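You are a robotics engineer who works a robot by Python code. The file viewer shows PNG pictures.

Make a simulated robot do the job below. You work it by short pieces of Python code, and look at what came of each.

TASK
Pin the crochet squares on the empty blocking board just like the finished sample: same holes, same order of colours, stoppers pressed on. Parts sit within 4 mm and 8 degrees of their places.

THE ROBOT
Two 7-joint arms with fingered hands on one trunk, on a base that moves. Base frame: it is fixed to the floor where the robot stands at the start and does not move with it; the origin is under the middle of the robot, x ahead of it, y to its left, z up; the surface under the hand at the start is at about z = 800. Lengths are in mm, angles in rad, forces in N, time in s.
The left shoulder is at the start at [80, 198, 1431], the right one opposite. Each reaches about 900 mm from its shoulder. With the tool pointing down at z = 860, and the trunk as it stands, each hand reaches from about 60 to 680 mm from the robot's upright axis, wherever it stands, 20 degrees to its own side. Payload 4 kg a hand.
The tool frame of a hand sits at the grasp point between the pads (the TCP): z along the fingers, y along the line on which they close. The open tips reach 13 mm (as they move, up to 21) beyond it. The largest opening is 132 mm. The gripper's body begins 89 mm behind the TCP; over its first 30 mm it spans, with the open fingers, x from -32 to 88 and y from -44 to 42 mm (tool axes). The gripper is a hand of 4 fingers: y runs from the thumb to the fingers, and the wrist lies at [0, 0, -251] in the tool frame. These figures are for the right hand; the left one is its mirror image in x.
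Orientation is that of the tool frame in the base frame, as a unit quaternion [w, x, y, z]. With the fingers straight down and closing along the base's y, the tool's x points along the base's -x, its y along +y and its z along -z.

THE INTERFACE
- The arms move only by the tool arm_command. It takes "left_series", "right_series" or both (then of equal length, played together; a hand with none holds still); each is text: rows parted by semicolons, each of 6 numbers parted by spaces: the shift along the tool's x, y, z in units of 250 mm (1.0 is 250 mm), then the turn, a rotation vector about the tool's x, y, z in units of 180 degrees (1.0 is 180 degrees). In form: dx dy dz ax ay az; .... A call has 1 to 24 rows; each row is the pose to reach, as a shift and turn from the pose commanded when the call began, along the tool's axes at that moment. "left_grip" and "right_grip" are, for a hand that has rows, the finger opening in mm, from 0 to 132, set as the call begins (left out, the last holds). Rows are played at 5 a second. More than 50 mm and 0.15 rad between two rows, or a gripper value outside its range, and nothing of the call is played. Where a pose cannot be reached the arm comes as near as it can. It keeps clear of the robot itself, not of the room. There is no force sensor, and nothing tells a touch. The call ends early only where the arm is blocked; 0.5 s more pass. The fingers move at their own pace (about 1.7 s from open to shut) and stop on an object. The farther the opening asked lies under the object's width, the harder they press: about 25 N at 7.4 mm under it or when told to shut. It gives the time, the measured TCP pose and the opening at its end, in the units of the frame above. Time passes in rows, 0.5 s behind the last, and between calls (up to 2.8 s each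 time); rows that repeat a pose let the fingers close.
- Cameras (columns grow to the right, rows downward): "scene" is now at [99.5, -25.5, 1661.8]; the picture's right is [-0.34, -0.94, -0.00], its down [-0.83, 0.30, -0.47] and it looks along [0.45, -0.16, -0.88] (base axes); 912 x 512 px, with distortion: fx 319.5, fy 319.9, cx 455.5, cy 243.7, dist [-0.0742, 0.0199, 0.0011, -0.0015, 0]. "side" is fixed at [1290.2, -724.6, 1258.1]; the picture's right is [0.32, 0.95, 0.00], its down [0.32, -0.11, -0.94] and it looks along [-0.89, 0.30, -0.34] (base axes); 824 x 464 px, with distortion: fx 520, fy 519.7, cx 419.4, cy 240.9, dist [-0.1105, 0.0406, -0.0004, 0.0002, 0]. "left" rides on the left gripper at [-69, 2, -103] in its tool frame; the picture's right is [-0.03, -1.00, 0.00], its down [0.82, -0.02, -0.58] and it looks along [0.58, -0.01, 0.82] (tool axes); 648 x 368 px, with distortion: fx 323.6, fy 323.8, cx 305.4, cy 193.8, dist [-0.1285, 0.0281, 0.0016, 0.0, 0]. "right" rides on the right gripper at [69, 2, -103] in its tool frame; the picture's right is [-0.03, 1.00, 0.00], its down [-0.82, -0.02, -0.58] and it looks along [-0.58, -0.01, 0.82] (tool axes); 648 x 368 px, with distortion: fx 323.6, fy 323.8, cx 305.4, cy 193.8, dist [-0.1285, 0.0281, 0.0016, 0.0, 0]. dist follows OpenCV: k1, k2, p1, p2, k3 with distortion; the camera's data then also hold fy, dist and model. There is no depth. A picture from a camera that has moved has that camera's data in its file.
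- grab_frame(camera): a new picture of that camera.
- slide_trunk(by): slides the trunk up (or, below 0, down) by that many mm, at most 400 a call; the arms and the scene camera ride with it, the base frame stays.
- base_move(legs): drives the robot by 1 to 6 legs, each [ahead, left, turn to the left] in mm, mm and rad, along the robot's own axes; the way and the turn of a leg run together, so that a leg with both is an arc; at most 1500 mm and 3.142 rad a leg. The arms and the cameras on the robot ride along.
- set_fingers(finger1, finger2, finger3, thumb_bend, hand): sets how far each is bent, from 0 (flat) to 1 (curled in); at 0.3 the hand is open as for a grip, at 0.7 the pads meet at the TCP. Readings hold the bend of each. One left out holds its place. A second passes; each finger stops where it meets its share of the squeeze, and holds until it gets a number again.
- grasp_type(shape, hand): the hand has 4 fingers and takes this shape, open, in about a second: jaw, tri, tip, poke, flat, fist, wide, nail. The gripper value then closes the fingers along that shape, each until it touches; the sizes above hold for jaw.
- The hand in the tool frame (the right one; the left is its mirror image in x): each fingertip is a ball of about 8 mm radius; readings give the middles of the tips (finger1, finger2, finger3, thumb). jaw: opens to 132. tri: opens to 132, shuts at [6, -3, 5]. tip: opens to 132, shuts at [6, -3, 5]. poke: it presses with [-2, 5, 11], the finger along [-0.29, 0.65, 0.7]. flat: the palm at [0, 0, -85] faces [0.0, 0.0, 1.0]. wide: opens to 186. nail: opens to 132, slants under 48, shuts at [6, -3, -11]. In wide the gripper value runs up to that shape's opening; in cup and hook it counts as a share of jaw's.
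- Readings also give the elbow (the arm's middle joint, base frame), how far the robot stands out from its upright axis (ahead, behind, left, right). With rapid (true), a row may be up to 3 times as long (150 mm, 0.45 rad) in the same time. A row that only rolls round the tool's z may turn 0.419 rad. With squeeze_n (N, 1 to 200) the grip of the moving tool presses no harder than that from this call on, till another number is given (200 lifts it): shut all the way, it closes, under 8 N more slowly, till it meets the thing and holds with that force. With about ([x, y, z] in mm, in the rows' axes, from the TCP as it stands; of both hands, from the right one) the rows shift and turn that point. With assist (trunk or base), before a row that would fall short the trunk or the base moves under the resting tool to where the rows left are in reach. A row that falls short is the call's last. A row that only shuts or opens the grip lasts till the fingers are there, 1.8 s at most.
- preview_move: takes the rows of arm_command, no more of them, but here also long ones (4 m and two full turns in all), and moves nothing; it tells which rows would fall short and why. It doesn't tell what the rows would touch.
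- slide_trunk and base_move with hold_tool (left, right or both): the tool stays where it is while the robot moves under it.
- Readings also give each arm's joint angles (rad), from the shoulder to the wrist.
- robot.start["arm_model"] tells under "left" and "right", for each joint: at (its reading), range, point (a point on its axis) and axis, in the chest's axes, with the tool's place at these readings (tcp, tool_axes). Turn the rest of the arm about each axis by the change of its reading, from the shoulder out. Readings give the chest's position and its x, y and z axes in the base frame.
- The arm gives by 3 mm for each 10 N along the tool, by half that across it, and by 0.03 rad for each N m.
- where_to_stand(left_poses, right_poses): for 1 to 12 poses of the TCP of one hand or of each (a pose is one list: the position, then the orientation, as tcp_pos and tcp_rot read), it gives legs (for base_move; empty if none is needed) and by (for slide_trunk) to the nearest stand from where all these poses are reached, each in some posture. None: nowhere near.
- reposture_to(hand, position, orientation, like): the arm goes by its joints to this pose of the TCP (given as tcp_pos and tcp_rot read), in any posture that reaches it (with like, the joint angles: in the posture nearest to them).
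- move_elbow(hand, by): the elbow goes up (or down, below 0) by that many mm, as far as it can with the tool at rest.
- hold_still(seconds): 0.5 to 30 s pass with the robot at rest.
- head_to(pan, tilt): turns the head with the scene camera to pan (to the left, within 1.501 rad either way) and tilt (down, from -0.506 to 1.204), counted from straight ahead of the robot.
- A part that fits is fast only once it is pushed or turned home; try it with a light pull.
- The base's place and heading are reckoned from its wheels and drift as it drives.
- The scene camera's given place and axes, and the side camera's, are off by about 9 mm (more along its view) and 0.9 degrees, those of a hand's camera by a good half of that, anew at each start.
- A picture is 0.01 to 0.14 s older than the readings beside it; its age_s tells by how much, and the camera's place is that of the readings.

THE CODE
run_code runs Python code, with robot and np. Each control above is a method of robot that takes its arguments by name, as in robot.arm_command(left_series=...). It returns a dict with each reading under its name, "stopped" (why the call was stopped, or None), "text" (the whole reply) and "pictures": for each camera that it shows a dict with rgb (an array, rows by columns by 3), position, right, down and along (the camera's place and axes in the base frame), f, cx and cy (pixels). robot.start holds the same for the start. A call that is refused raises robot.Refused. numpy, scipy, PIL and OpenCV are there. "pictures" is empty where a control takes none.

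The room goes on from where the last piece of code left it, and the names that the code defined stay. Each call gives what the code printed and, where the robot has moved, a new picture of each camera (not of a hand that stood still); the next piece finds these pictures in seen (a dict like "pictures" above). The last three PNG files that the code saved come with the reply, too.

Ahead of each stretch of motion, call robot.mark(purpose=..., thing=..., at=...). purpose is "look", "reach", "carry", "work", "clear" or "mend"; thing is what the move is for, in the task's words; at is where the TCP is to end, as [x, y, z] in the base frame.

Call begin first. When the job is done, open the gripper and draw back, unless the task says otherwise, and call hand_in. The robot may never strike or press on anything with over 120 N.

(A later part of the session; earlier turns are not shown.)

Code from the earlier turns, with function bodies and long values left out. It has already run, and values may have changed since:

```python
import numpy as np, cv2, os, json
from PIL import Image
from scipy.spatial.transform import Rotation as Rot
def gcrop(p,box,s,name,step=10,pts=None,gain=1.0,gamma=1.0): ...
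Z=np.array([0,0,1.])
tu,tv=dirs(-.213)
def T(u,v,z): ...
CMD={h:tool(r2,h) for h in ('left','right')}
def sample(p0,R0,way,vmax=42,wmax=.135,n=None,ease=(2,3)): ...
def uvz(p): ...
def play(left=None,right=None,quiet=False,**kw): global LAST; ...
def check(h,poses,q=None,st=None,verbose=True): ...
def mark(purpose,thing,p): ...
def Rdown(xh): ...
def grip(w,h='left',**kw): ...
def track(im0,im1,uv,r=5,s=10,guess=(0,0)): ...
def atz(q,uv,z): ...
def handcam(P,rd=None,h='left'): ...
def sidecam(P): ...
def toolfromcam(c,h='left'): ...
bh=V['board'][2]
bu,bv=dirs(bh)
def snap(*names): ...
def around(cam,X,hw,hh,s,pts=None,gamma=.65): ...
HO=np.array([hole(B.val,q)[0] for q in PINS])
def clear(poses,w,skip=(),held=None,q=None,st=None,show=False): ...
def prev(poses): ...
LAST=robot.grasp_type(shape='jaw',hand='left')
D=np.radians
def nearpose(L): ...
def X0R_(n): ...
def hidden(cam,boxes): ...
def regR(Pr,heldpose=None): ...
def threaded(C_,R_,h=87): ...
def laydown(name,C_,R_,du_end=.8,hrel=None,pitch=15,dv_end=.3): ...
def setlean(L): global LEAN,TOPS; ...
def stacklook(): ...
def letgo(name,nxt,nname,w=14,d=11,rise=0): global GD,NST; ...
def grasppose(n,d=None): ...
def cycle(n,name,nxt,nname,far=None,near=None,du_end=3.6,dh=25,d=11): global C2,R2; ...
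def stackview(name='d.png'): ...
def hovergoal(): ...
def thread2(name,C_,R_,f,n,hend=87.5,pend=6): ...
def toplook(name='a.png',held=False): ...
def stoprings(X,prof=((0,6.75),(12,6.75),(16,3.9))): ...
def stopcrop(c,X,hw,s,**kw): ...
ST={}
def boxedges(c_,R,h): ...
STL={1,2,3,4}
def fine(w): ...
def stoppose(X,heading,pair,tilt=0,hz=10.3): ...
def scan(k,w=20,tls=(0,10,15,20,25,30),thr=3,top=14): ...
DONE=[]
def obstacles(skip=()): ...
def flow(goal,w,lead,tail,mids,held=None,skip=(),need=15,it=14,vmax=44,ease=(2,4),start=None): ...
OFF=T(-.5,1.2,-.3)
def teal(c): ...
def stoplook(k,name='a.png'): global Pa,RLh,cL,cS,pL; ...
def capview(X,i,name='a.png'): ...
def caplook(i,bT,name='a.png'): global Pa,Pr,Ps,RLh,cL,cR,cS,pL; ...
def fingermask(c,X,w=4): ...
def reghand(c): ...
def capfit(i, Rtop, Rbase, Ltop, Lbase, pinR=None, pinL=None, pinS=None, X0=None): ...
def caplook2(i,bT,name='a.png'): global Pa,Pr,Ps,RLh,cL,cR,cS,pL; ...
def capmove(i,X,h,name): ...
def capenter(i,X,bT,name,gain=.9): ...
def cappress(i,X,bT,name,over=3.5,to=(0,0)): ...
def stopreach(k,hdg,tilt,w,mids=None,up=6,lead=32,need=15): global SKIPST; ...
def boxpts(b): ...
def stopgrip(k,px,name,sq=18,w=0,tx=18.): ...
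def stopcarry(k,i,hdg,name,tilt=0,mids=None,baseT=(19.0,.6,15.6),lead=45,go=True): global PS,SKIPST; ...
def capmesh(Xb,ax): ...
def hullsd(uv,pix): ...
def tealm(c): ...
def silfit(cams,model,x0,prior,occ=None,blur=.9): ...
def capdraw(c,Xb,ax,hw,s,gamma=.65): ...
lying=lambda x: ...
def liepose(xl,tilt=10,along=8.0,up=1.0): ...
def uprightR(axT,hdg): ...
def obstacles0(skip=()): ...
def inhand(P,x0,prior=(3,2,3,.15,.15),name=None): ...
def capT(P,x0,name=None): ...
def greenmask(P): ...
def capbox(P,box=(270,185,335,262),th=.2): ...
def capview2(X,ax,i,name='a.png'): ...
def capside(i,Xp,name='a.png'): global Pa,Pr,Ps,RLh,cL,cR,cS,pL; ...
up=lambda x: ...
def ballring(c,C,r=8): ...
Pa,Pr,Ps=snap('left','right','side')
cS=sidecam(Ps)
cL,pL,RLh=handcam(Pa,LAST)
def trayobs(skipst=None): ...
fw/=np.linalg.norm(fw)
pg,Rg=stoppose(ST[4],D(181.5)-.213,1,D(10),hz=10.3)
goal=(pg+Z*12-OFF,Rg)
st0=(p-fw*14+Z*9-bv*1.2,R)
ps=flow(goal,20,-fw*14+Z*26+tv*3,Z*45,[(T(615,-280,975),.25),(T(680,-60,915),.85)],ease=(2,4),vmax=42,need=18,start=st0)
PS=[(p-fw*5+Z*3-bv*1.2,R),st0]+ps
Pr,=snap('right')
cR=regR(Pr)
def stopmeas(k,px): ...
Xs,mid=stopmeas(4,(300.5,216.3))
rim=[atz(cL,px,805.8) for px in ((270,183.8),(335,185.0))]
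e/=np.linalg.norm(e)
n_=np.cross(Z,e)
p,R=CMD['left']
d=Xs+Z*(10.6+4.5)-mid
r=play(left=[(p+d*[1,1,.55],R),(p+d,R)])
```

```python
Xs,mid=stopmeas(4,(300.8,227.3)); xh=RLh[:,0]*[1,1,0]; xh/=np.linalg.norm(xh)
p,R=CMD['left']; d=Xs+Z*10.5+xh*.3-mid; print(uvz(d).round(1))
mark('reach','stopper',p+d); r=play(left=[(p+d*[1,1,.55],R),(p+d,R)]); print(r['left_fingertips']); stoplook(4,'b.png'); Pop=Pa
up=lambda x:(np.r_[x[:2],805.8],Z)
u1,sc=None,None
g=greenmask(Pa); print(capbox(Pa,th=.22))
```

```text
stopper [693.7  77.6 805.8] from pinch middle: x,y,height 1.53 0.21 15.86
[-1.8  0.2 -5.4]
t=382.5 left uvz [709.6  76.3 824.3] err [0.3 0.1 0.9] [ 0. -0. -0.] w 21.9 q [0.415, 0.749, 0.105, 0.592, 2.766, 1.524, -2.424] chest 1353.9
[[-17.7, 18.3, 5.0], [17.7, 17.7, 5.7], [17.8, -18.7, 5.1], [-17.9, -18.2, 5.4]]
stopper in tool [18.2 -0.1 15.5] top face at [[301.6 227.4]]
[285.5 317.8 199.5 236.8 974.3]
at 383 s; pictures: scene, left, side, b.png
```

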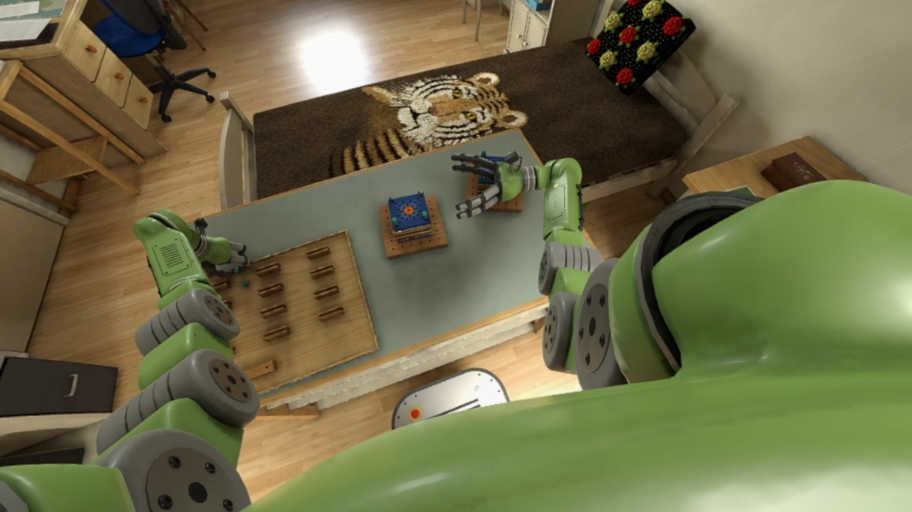

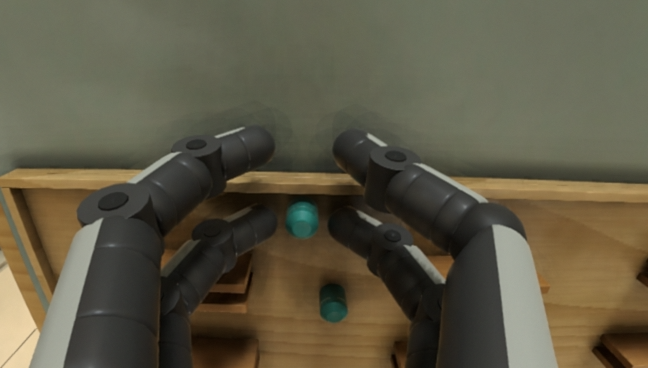

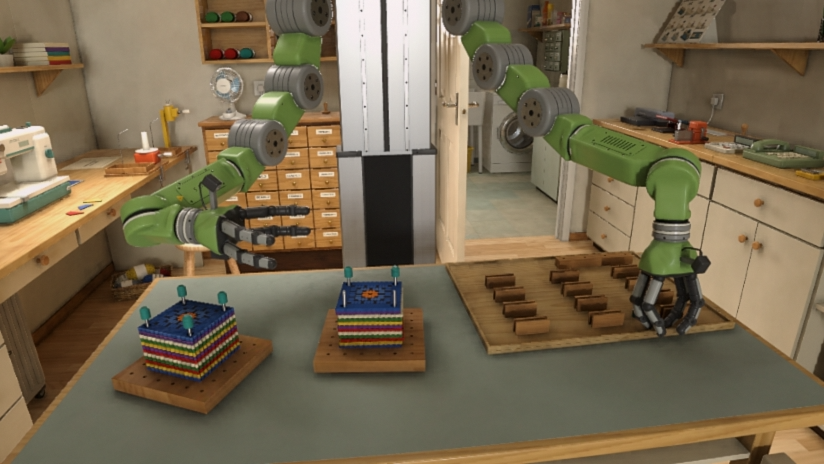

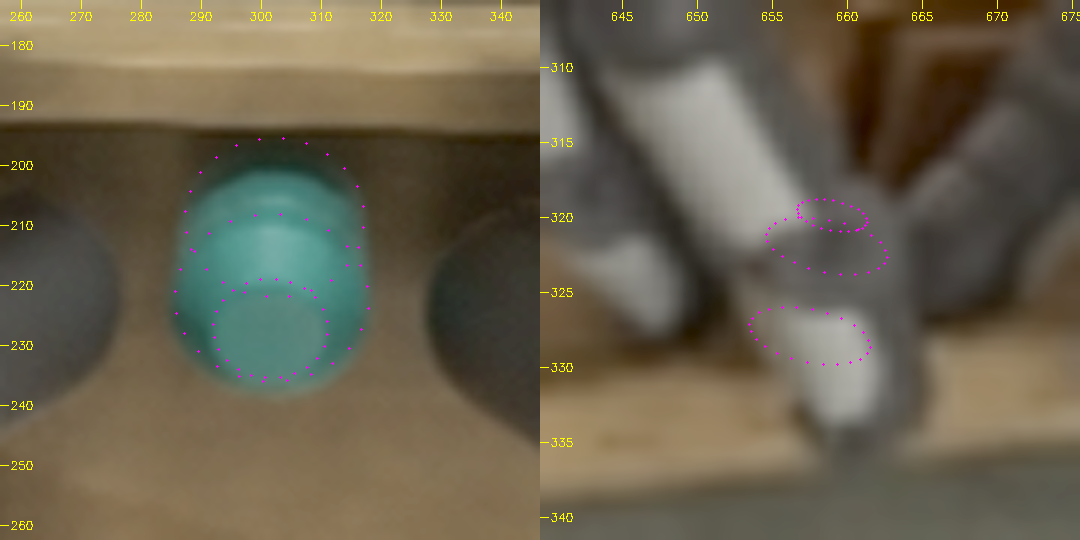

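```python
Xs,mid=stopmeas(4,(301.5,228.8)); off=(Xs-mid)@xh
if abs(off)<1.3:
    r=grip(0,squeeze_n=7); print(r['left_fingertips'])
    Pa,Ps=snap('left','side'); cL,pL,RLh=handcam(Pa,LAST); u1,sc=track(Pop['rgb'],Pa['rgb'],(301,226),10,12); print('moved in hand',(u1-(301,226)).round(2),round(sc,2),capbox(Pa,th=.22))
    Image.fromarray(np.hstack([gcrop(P_,(240,170,370,270),5,None,10,gamma=.7) for P_ in (Pop,Pa)])).save('a.png')
```

```text
stopper [693.4  76.3 805.8] from pinch middle: x,y,height -1.07 0.23 10.37
t=384.0 left uvz [709.6  76.2 824. ] err [0.3 0.  0.6] [ 0.  2. -0.] w 4.5 q [0.415, 0.749, 0.105, 0.59, 2.768, 1.522, -2.424] chest 1353.8
[[-17.7, 5.1, 3.8], [17.3, 12.3, 4.3], [18.6, -13.1, 5.3], [-17.8, -6.3, 3.9]]
moved in hand [0.07 7.39] 0.46 [286.  320.1 208.4 237.  729.3]
at 384 s; pictures: scene, left, side, a.png
```

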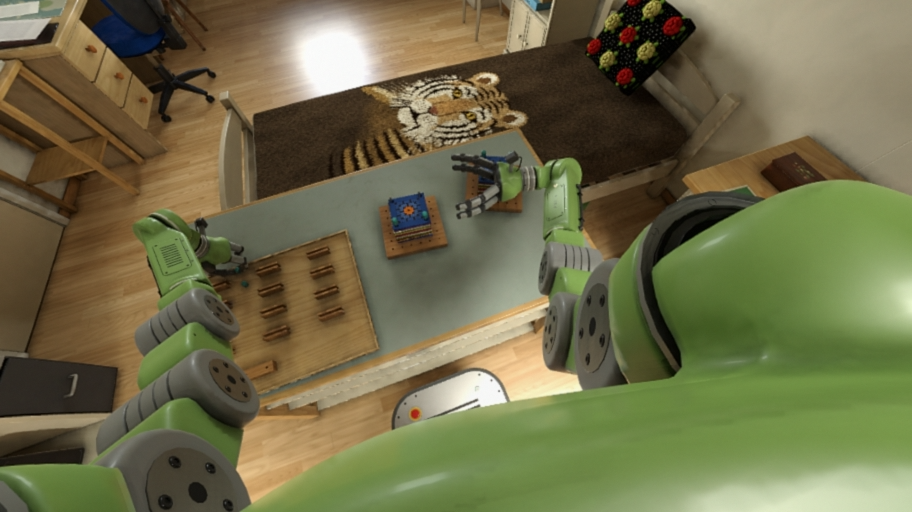

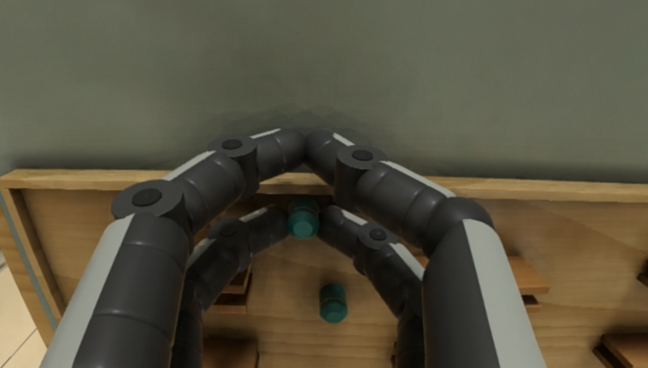

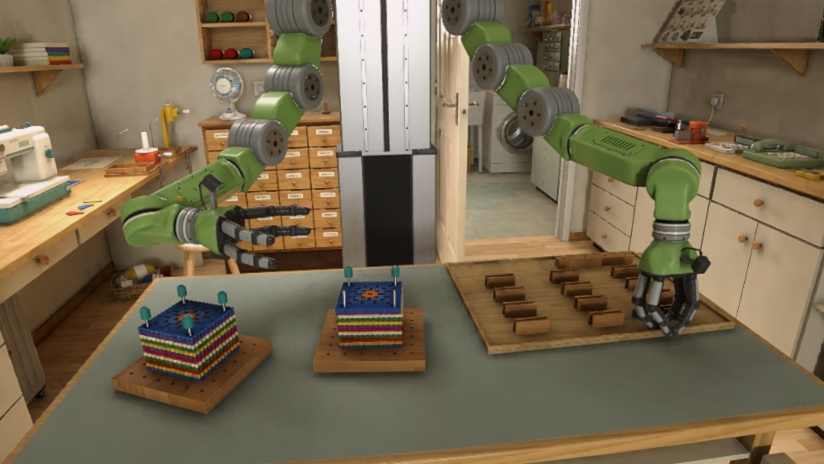

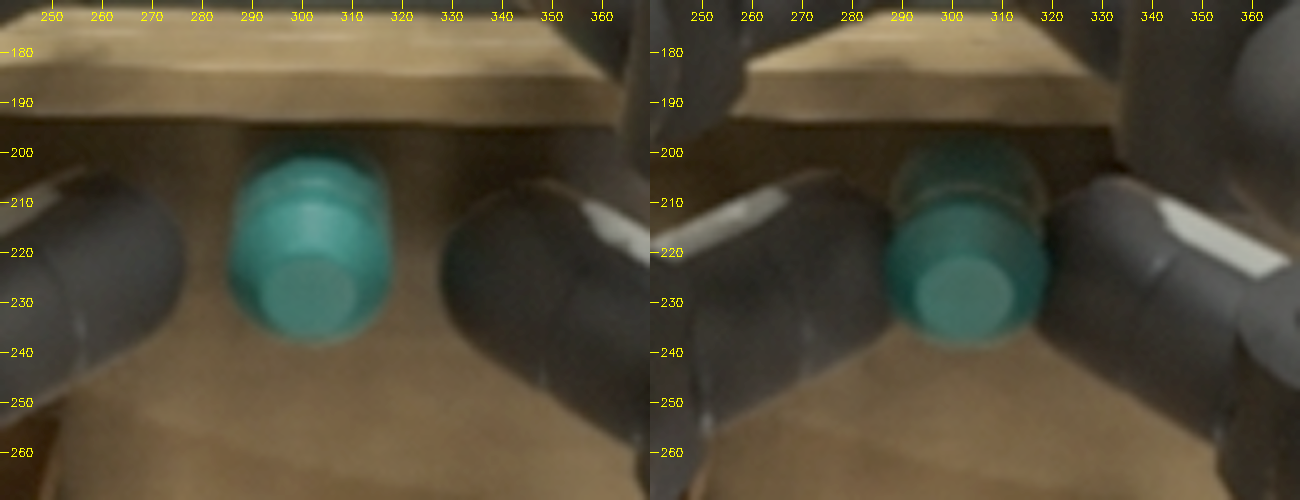

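```python
p,R=CMD['left']; Pg=Pa
axT=RLh.T@Z; Xg=atz(cL,(302.3,229),805.8+16.3)-Z*16.3; bT=RLh.T@(Xg-pL); print(bT.round(1),axT.round(3))
mark('carry','stopper to far left pin',p+Z*12); r=play(left=[(p+Z*2.5+xh*.4,R),(p+Z*7+xh*.9,R),(p+Z*12+xh*1.2,R)]); print(r['left_fingertips'])
Pa,=snap('left'); u1,sc=track(Pg['rgb'],Pa['rgb'],(302,228),11,8); print('moved in hand',(u1-(302,228)).round(2),round(sc,2))
Image.fromarray(np.hstack([gcrop(P_,(240,170,370,270),5,None,10,gamma=.7) for P_ in (Pg,Pa)])).save('a.png')
STL.discard(4); SKIPST=None
def capgoal(i,hdg,h=101.5):
    R=Rdown(D(hdg)+bh); a=R@axT; v=np.cross(a,Z); R=Rot.from_rotvec(v/np.linalg.norm(v)*np.arcsin(np.linalg.norm(v))).as_matrix()@R
    return HO[i]+LEAN[i]@np.array([bu,bv])+Z*h-R@bT-OFF,R
for hdg in (235,250,265):
    g=capgoal(2,hdg,82); o=check('left',sample(*CMD['left'],[(g[0]+Z*40,g[1]),g]),verbose=False); print(hdg,uvz(g[0]).round(0),round(max(x[0] for x in o),1),o[-1][2])
```

```text
[18.5 -0.3 15.2] [-0.17  0.   -0.98]
t=385.0 left uvz [707.   77.3 834.6] err [-1.1  1.1 -0.8] [ 0. -0. -0.] w 4.4 q [0.417, 0.705, 0.154, 0.635, 2.742, 1.587, -2.447] chest 1353.8
[[-17.7, 5.1, 3.8], [17.3, 12.3, 4.3], [18.6, -13.1, 5.3], [-17.8, -6.3, 3.9]]
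moved in hand [-0.01 -0.38] 0.92
235 [ 711. -375.  921.] 0.1 [-0.45  0.84  0.15  0.67  2.33  1.96 -0.92]
250 [ 708. -372.  921.] 0.1 [-0.45  0.9   0.09  0.63  2.32  1.98 -0.66]
265 [ 704. -371.  921.] 0.1 [-0.45  0.98  0.03  0.58  2.32  1.99 -0.41]
at 385 s; pictures: scene, left, side, a.png
```

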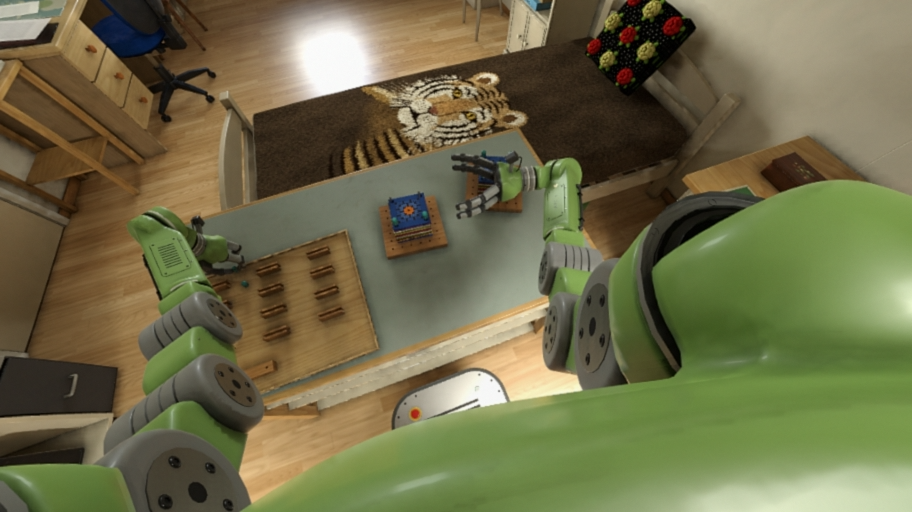

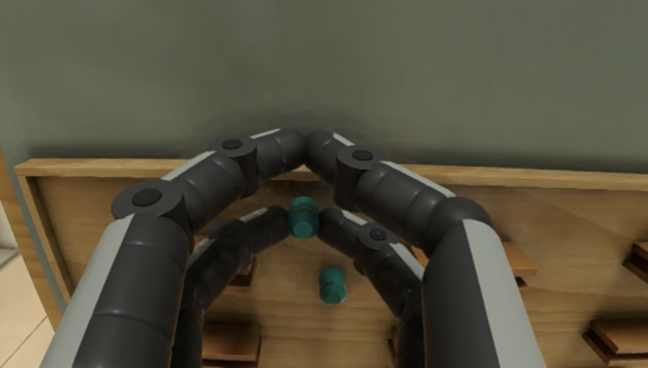

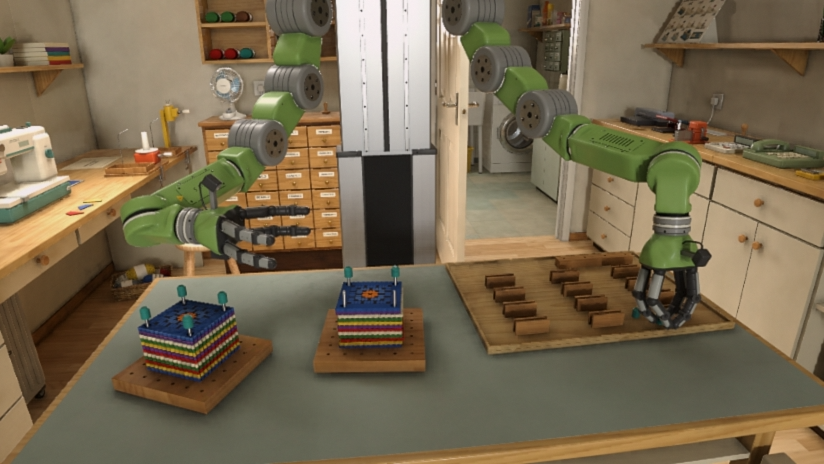

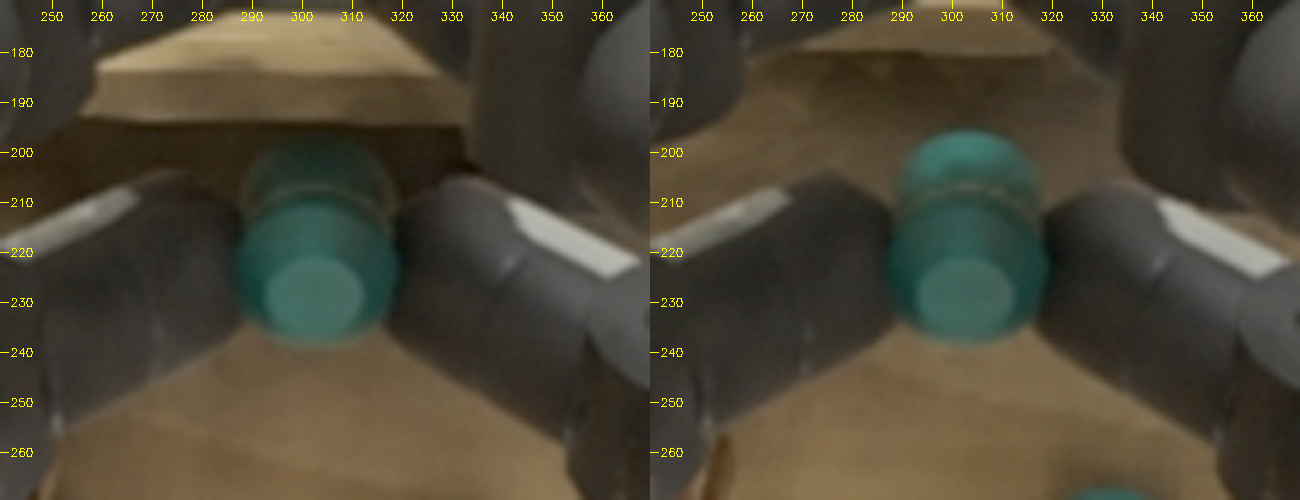

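```python
goal=capgoal(2,248); held=np.array([np.r_[bT+axT*z,7.] for z in (7,11)]); p0=CMD['left'][0]
a=p0*.65+goal[0]*.35; b=p0*.15+goal[0]*.85
PS=flow(goal,4,Z*28,Z*14,[(a+Z*(905-a[2]),.35),(b+Z*(955-b[2]),.9)],held=held,ease=(3,4),vmax=38,need=18); o=clear(PS,4,held=held,show=True)
if prev(PS):
    Pg=Pa; mark('carry','stopper to far left pin',goal[0]); r=play(left=PS); print(r['left_fingertips'])
    X=caplook(2,bT); u1,sc=track(Pg['rgb'],Pa['rgb'],(302,228),11,8); print('moved in hand',(u1-(302,228)).round(2),round(sc,2))
    tp=HO[2]+LEAN[2]@np.array([bu,bv])+Z*95
    Image.fromarray(np.hstack([around(cR,tp+Z*6,18,26,17,gamma=.6),cv2.copyMakeBorder(around(cL,tp+Z*8,34,49,9,gamma=.65),0,2,0,0,cv2.BORDER_CONSTANT)])).save('b.png')
```

```text
cost 12.9
0 [708.  71. 847.] t_farrim 17.2 e 0.0 dq 0.04 [ 0.4   0.69  0.18  0.66  2.72  1.63 -2.43]
1 [708.  50. 859.] t_farrim 28.6 e 0.0 dq 0.09 [ 0.36  0.61  0.25  0.74  2.66  1.72 -2.36]
2 [709.  13. 868.] t_hold13 31.7 e 0.1 dq 0.15 [ 0.29  0.53  0.31  0.82  2.59  1.8  -2.22]
3 [710. -25. 873.] t_hold13 35.7 e 0.0 dq 0.16 [ 0.21  0.48  0.34  0.88  2.54  1.85 -2.06]
4 [710. -62. 877.] t_hold13 43.0 e 0.0 dq 0.16 [ 0.13  0.45  0.36  0.92  2.48  1.9  -1.89]
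5 [ 710. -100.  882.] t_hold03 45.2 e 0.0 dq 0.16 [ 0.05  0.44  0.37  0.93  2.43  1.94 -1.73]
6 [ 711. -138.  888.] t_hold03 49.1 e 0.0 dq 0.15 [-0.02  0.45  0.37  0.94  2.38  1.98 -1.58]
7 [ 711. -175.  895.] t_hold03 55.9 e 0.0 dq 0.15 [-0.1   0.48  0.36  0.93  2.34  2.02 -1.43]
8 [ 711. -212.  904.] t_rightrim 70.8 e 0.0 dq 0.14 [-0.17  0.52  0.35  0.9   2.3   2.06 -1.28]
9 [ 711. -249.  913.] t_rightrim 83.6 e 0.0 dq 0.14 [-0.24  0.57  0.33  0.86  2.27  2.09 -1.15]
10 [ 710. -285.  923.] pin44 59.0 e 0.0 dq 0.12 [-0.31  0.64  0.3   0.82  2.25  2.11 -1.02]
11 [ 710. -321.  935.] pin44 32.7 e 0.0 dq 0.11 [-0.37  0.72  0.26  0.76  2.24  2.13 -0.92]
12 [ 709. -348.  944.] pin44 16.4 e 0.0 dq 0.07 [-0.41  0.79  0.23  0.72  2.24  2.12 -0.85]
13 [ 708. -367.  946.] pin44 13.0 e 0.0 dq 0.06 [-0.44  0.84  0.19  0.68  2.25  2.1  -0.79]
14 [ 708. -373.  940.] pin44 6.8 e 0.0 dq 0.04 [-0.45  0.87  0.16  0.66  2.27  2.06 -0.75]
rows 15 ik 0.1 dq 0.16 [((np.float64(6.8), 14), 'pin44'), ((np.float64(17.2), 0), 't_farrim'), ((np.float64(22.0), 0), 't_hold23'), ((np.float64(28.6), 0), 'table')]
t=389.0 left uvz [ 708.9 -373.2  939.7] err [ 0.8 -0.4 -0.4] [ 5. -1. -2.] w 4.4 q [-0.45, 0.824, 0.204, 0.679, 2.251, 2.093, -0.777] chest 1353.8
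[[-17.7, 5.1, 3.8], [17.9, 10.5, 4.9], [18.6, -13.1, 5.3], [-17.8, -6.3, 3.9]]
reg n 10 rms 0.11 d [-0.1 -0.4 -0.3] [-0.5 -0.   1.1]
nominal base [ -0.4  -0.3 102.1]
moved in hand [ 7.69 -8.  ] 0.4
at 389 s; pictures: scene, left, side, a.png, b.png
```

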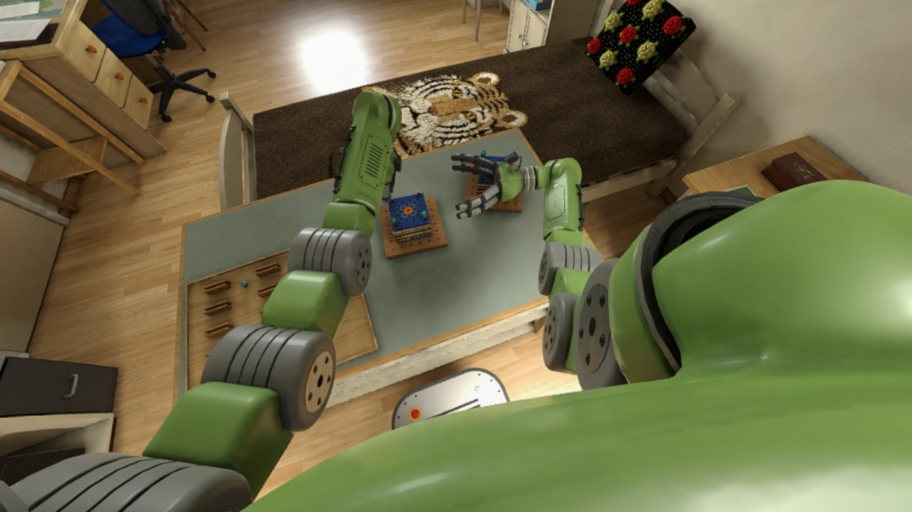

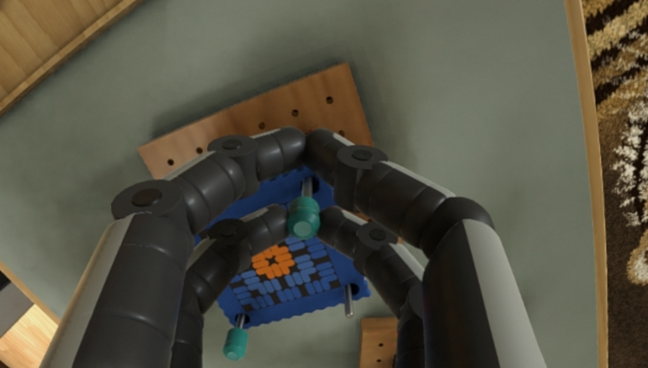

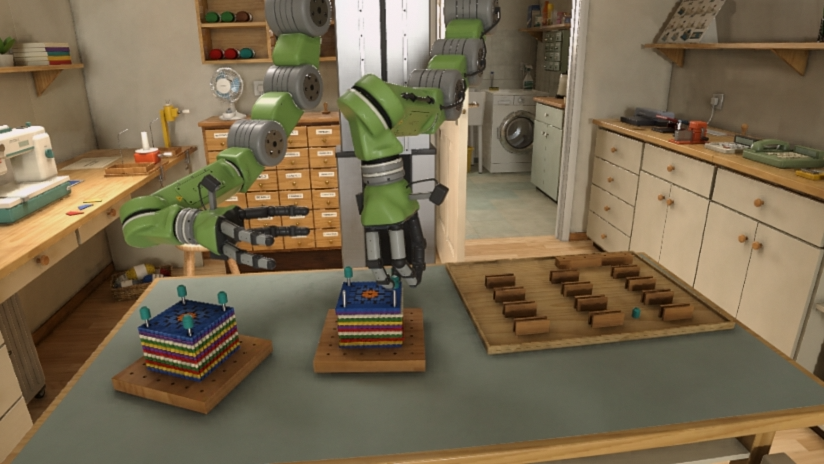

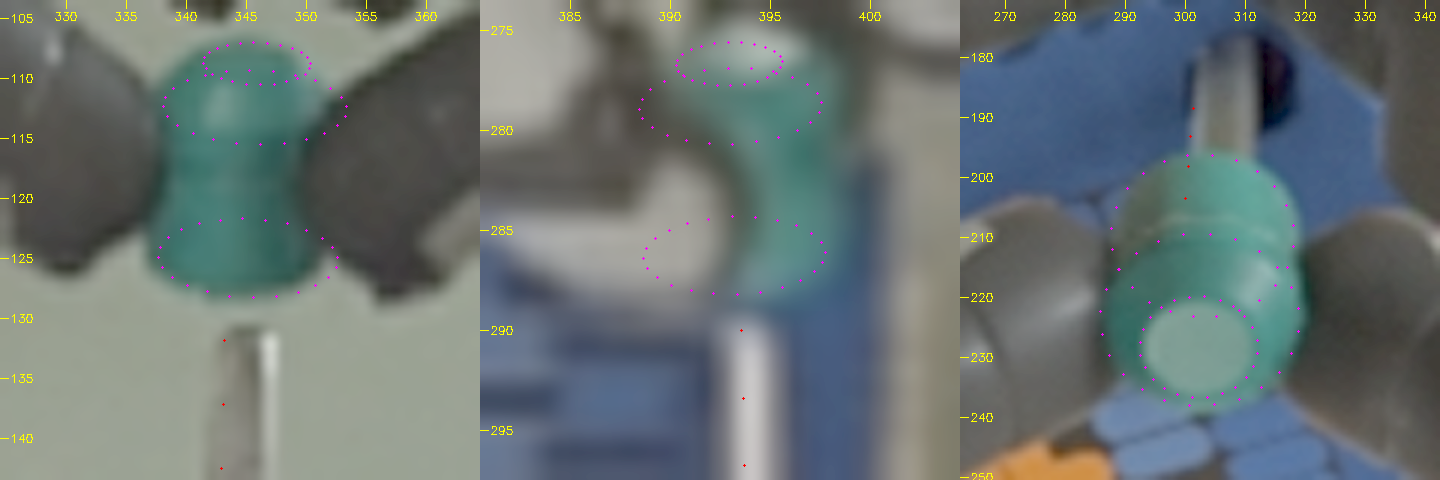

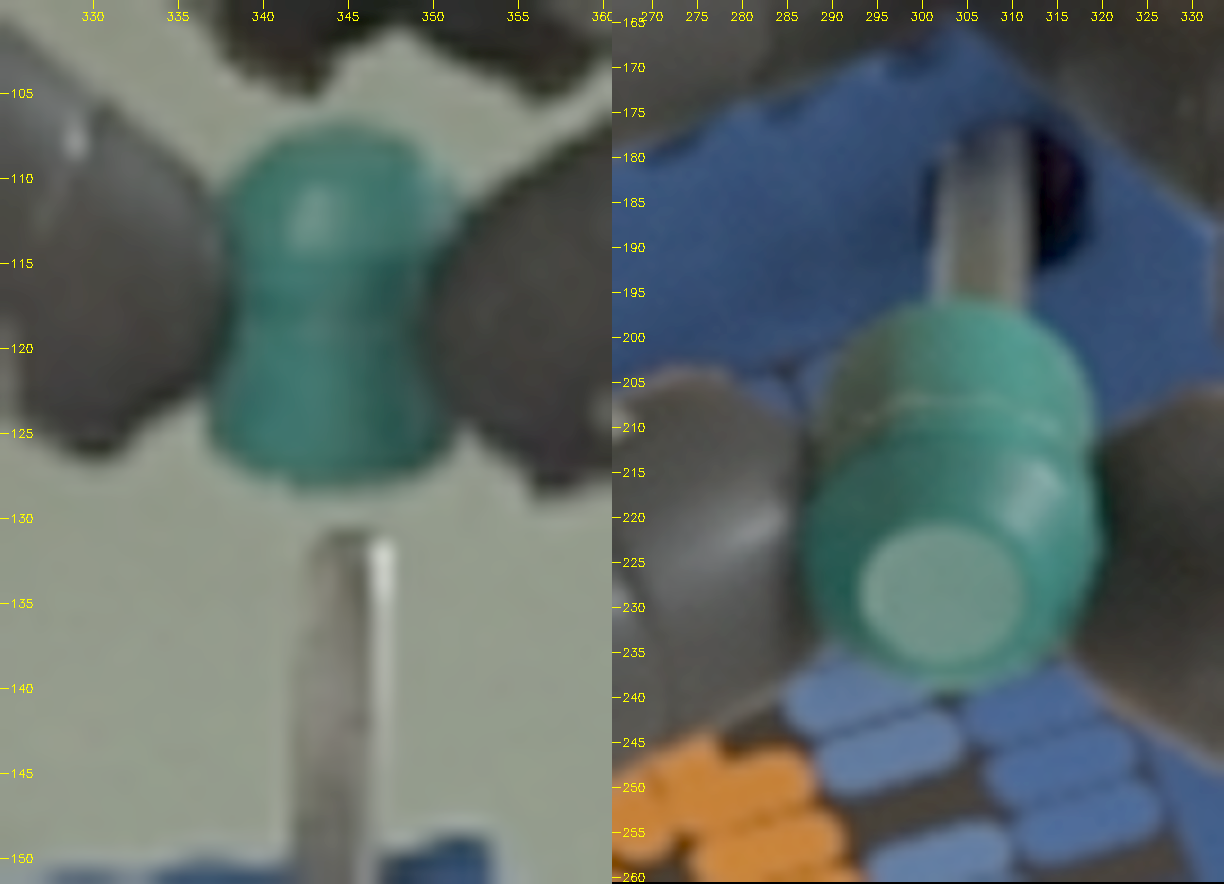

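```python
cL=reghand(cL); pL,RLh=toolfromcam(cL); L=LEAN.copy(); L[2]=(0,0.3); setlean(L)
X=capfit(2,(344.7,108.7),(344.1,128.3),(302.2,228.5),(304.0,195.6),345.0,(306.5,192),393.9,X)
bT=RLh.T@(X-pL); print(bT.round(2))
capmove(2,X,96.8,'stopper to far left pin'); X=caplook2(2,bT)
```

```text
hand pts 2609
hand cam moved [-1.31  1.18  0.45] [-0.1  0.8 -1.8]
base [ -1.17   0.86 101.87] tilt deg [-1.8 -1.2] res [-1.   0.3 -0.1 -0.4  0.7 -0.6 -0.2  0.5 -1.2 -0.4]
pin lean [-0.12  0.55] [-0.2  0.3  0.  -0.1  0.2]
[18.39 -0.77 15.83]
t=389.7 left uvz [ 709.3 -372.7  934. ] err [ 0.2  0.5 -1. ] [ 6. -0. -1.] w 4.4 q [-0.45, 0.841, 0.18, 0.665, 2.269, 2.063, -0.754] chest 1353.8
reg n 9 rms 0.095 d [-0.1 -0.3 -0. ] [-0.5  0.1  1.3]
hand pts 2787
hand cam moved [-1.13  0.56  0.43] [-0.4  0.8 -1.7]
base [-0.19  0.32 96.04] pin [-0.12  0.55]
at 390 s; pictures: scene, left, side, a.png
```

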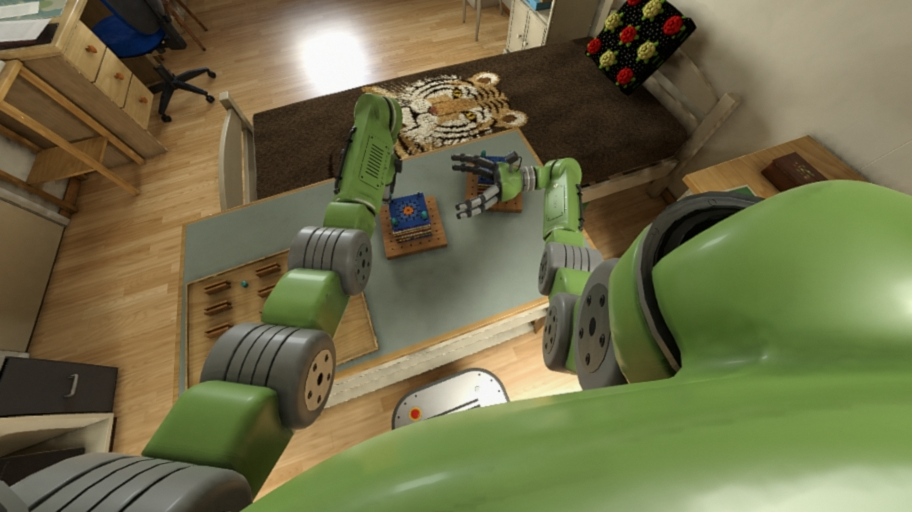

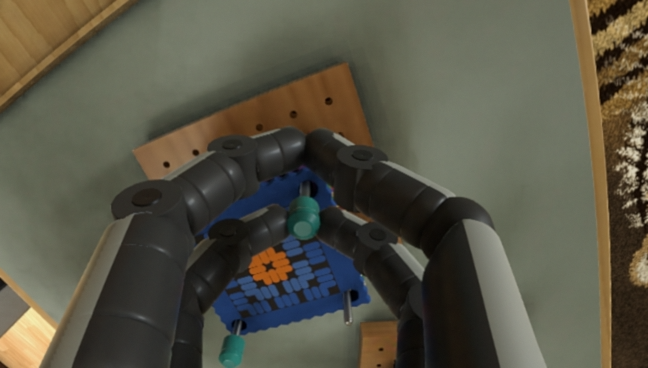

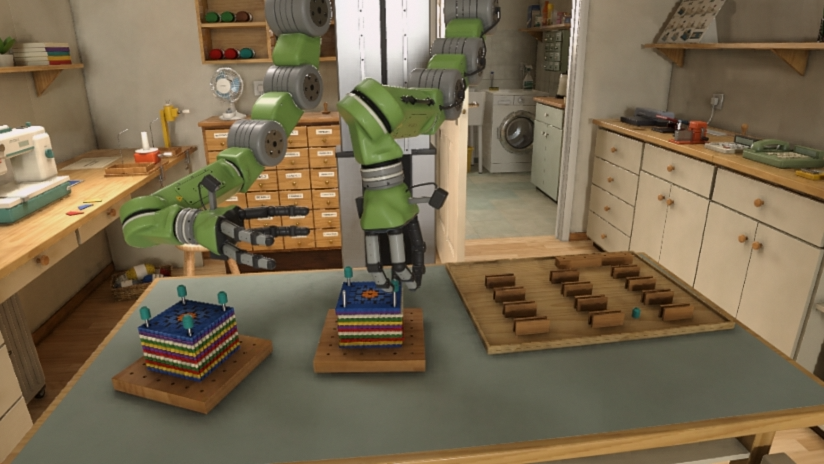

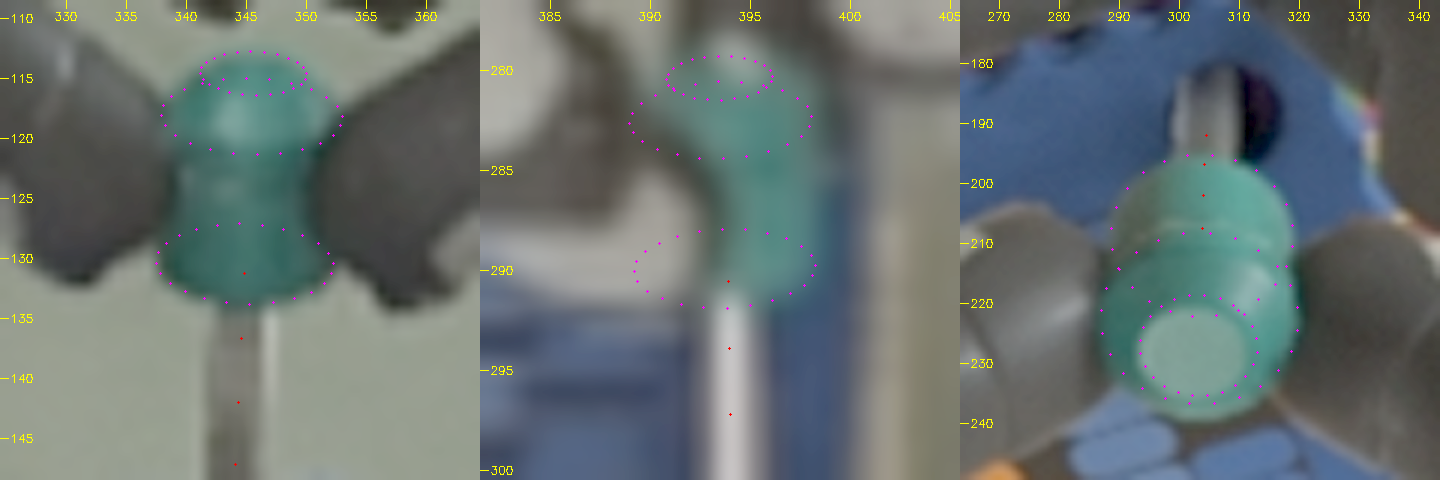

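```python
def capenter(i,X,bT,name,gain=.9,px=(302,228)):
    p,R=CMD['left']; d=(HO[i]+LEAN[i]@np.array([bu,bv])-X)*[1,1,0]*gain; h0=(X-HO[i])[2]-95; P0=Pa
    mark('work',name,p+d-Z*(h0+10)); play(left=[(p+d-Z*z,R) for z in (h0+.3,h0+3,h0+5.5)])
    X=caplook2(i,bT); u1,sc=track(P0['rgb'],Pa['rgb'],px,9,8); print('moved in hand',(u1-px).round(1),round(sc,2)); return X,np.abs(u1-px).max()
def cappress(i,X,bT,name,over=3.8,to=(0,0),px=(302,228)):
    p,R=CMD['left']; d=(HO[i]+np.array(to)@np.array([bu,bv])-X)*[1,1,0]; h0=(X-HO[i])[2]-85.0; P0=Pa
    mark('work',name,p+d-Z*(h0+over)); r=play(left=[(p+d*f-Z*z,R) for f,z in ((.4,h0*.3),(.7,h0*.6),(1,h0*.85),(1,h0),(1,h0+over*.3),(1,h0+over*.65),(1,h0+over))],squeeze_n=18); print(r['left_fingertips'])
    L=LEAN.copy(); L[i]=to; setlean(L)
    X=caplook2(i,bT); u1,sc=track(P0['rgb'],Pa['rgb'],px,9,12); print('moved in hand',(u1-px).round(1),round(sc,2)); return X
X,mv=capenter(2,X,bT,'stopper on far left pin')
if mv<1.2: X=cappress(2,X,bT,'stopper on far left pin')
```

```text
t=390.6 left uvz [ 709.  -372.   929.1] err [-0.3  0.9  0.6] [ 5. -1. -2.] w 4.4 q [-0.45, 0.845, 0.166, 0.661, 2.283, 2.039, -0.74] chest 1353.8
reg n 10 rms 0.1075 d [-0.1 -0.4 -0.2] [-0.7 -0.   1.2]
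hand pts 3043
hand cam moved [-0.22  0.97 -0.02] [ 0.1  0.6 -1.8]
base [ 0.08  1.17 90.31] pin [-0.12  0.55]
moved in hand [ 0.  -0.1] 0.98
t=392.4 left uvz [ 710.  -372.7  921.6] err [1.  1.4 2.2] [-3. -4. -3.] w 3.7 q [-0.45, 0.857, 0.141, 0.651, 2.306, 2.004, -0.716] chest 1353.6
[[-17.7, 5.1, 3.8], [18.0, 10.7, 3.8], [17.9, -12.5, 4.0], [-17.2, -5.4, 3.7]]
reg n 12 rms 0.13 d [-0.  -0.4 -0.2] [-0.7  0.4  1.6]
hand pts 3297
hand cam moved [-0.19  0.69  0.55] [ 0.2  1.6 -0.6]
base [ 0.26 -0.05 83.53] pin [0. 0.]
moved in hand [-0.5  2.9] 0.92
at 392 s; pictures: scene, left, side, a.png
```

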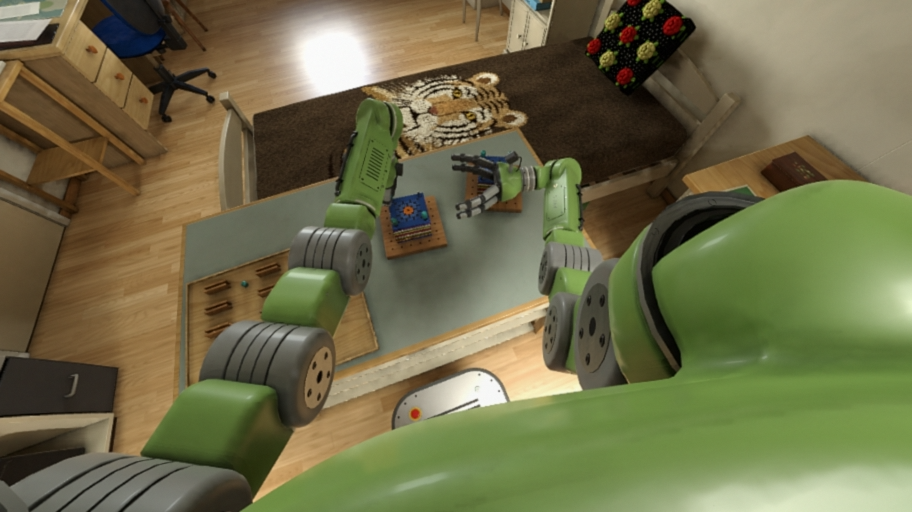

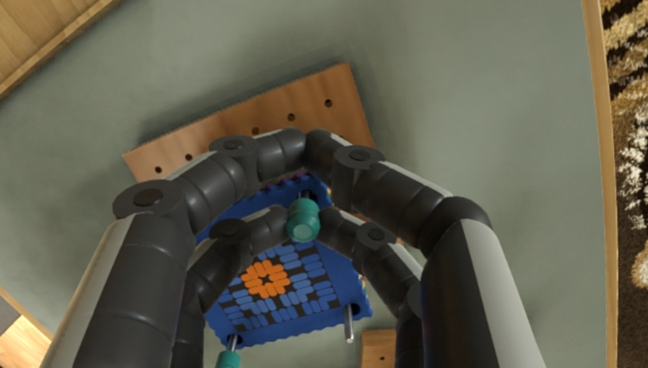

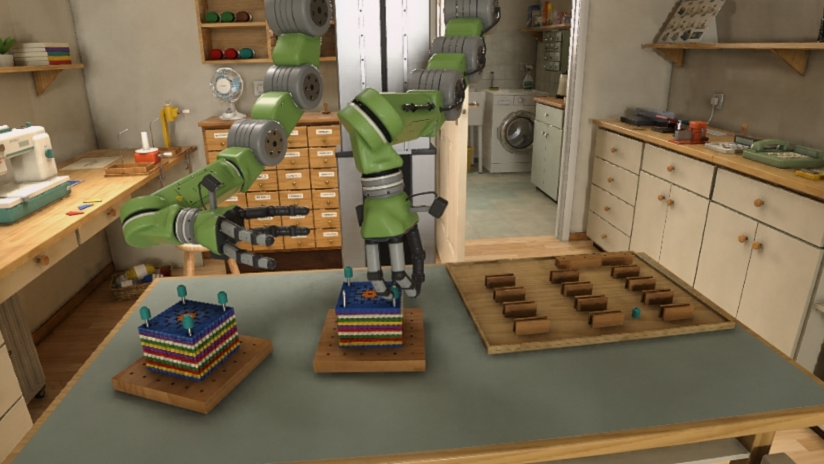

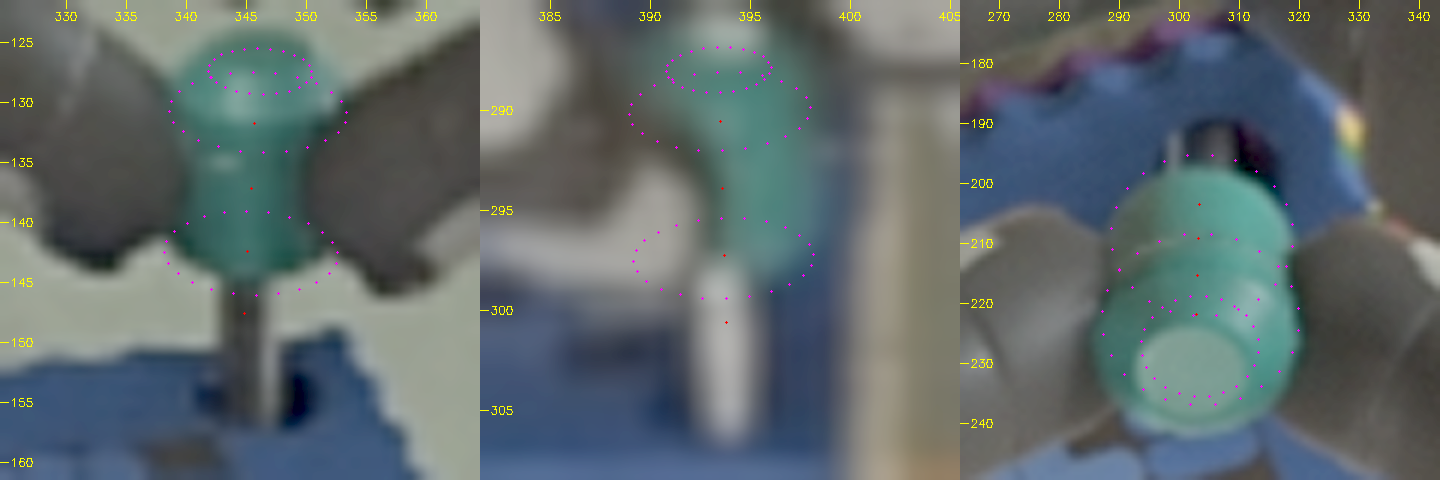

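```python
def capfinish(i,name,more=1.5,px=(302,230),back=3.6):
    global Pa,Pr,Ps,cR,cS,cL,pL,RLh
    p,R=CMD['left']; P1_=Pa
    if more:
        mark('work',name,p-Z*more); r=play(left=[(p-Z*more,R)]); print(r['left_fingertips'])
        Pa,=snap('left'); u1,sc=track(P1_['rgb'],Pa['rgb'],px,9,10); print('moved in hand',(u1-px).round(2),round(sc,2))
    mark('clear',name,p+Z*(back-more)); r=play(left=[(p+Z*(back-more),R)]*2,left_grip=21); print(r['left_fingertips']); DONE.append(i)
    Pa,Pr,Ps=snap('left','right','side'); cR=regR(Pr); cS=sidecam(Ps); cL=reghand(handcam(Pa,LAST)[0]); capview2(HO[i]+Z*85.2,Z,i)
capfinish(2,'stopper on far left pin')
```

```text
t=392.8 left uvz [ 709.9 -374.1  922.8] err [0.9 0.  4.9] [-4. -3. -0.] w 3.7 q [-0.45, 0.864, 0.134, 0.644, 2.311, 1.997, -0.71] chest 1353.6
[[-17.7, 5.1, 3.8], [18.0, 10.7, 3.8], [17.9, -12.5, 4.0], [-17.2, -5.4, 3.7]]
moved in hand [0.05 0.71] 0.98
t=393.8 left uvz [ 709.7 -371.4  920.7] err [ 0.7  2.7 -0.8] [1. 1. 0.] w 20.5 q [-0.45, 0.852, 0.145, 0.653, 2.3, 2.007, -0.719] chest 1353.6
[[-17.3, 18.0, 4.6], [17.9, 18.8, 4.5], [17.5, -18.6, 5.9], [-18.2, -19.3, 6.2]]
reg n 10 rms 0.155 d [-0.  -0.3 -0. ] [-0.7  0.   1. ]
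hand pts 3495
hand cam moved [-0.38  0.46  0.42] [-0.1  1.3 -0.8]
at 394 s; pictures: scene, left, side, a.png
```

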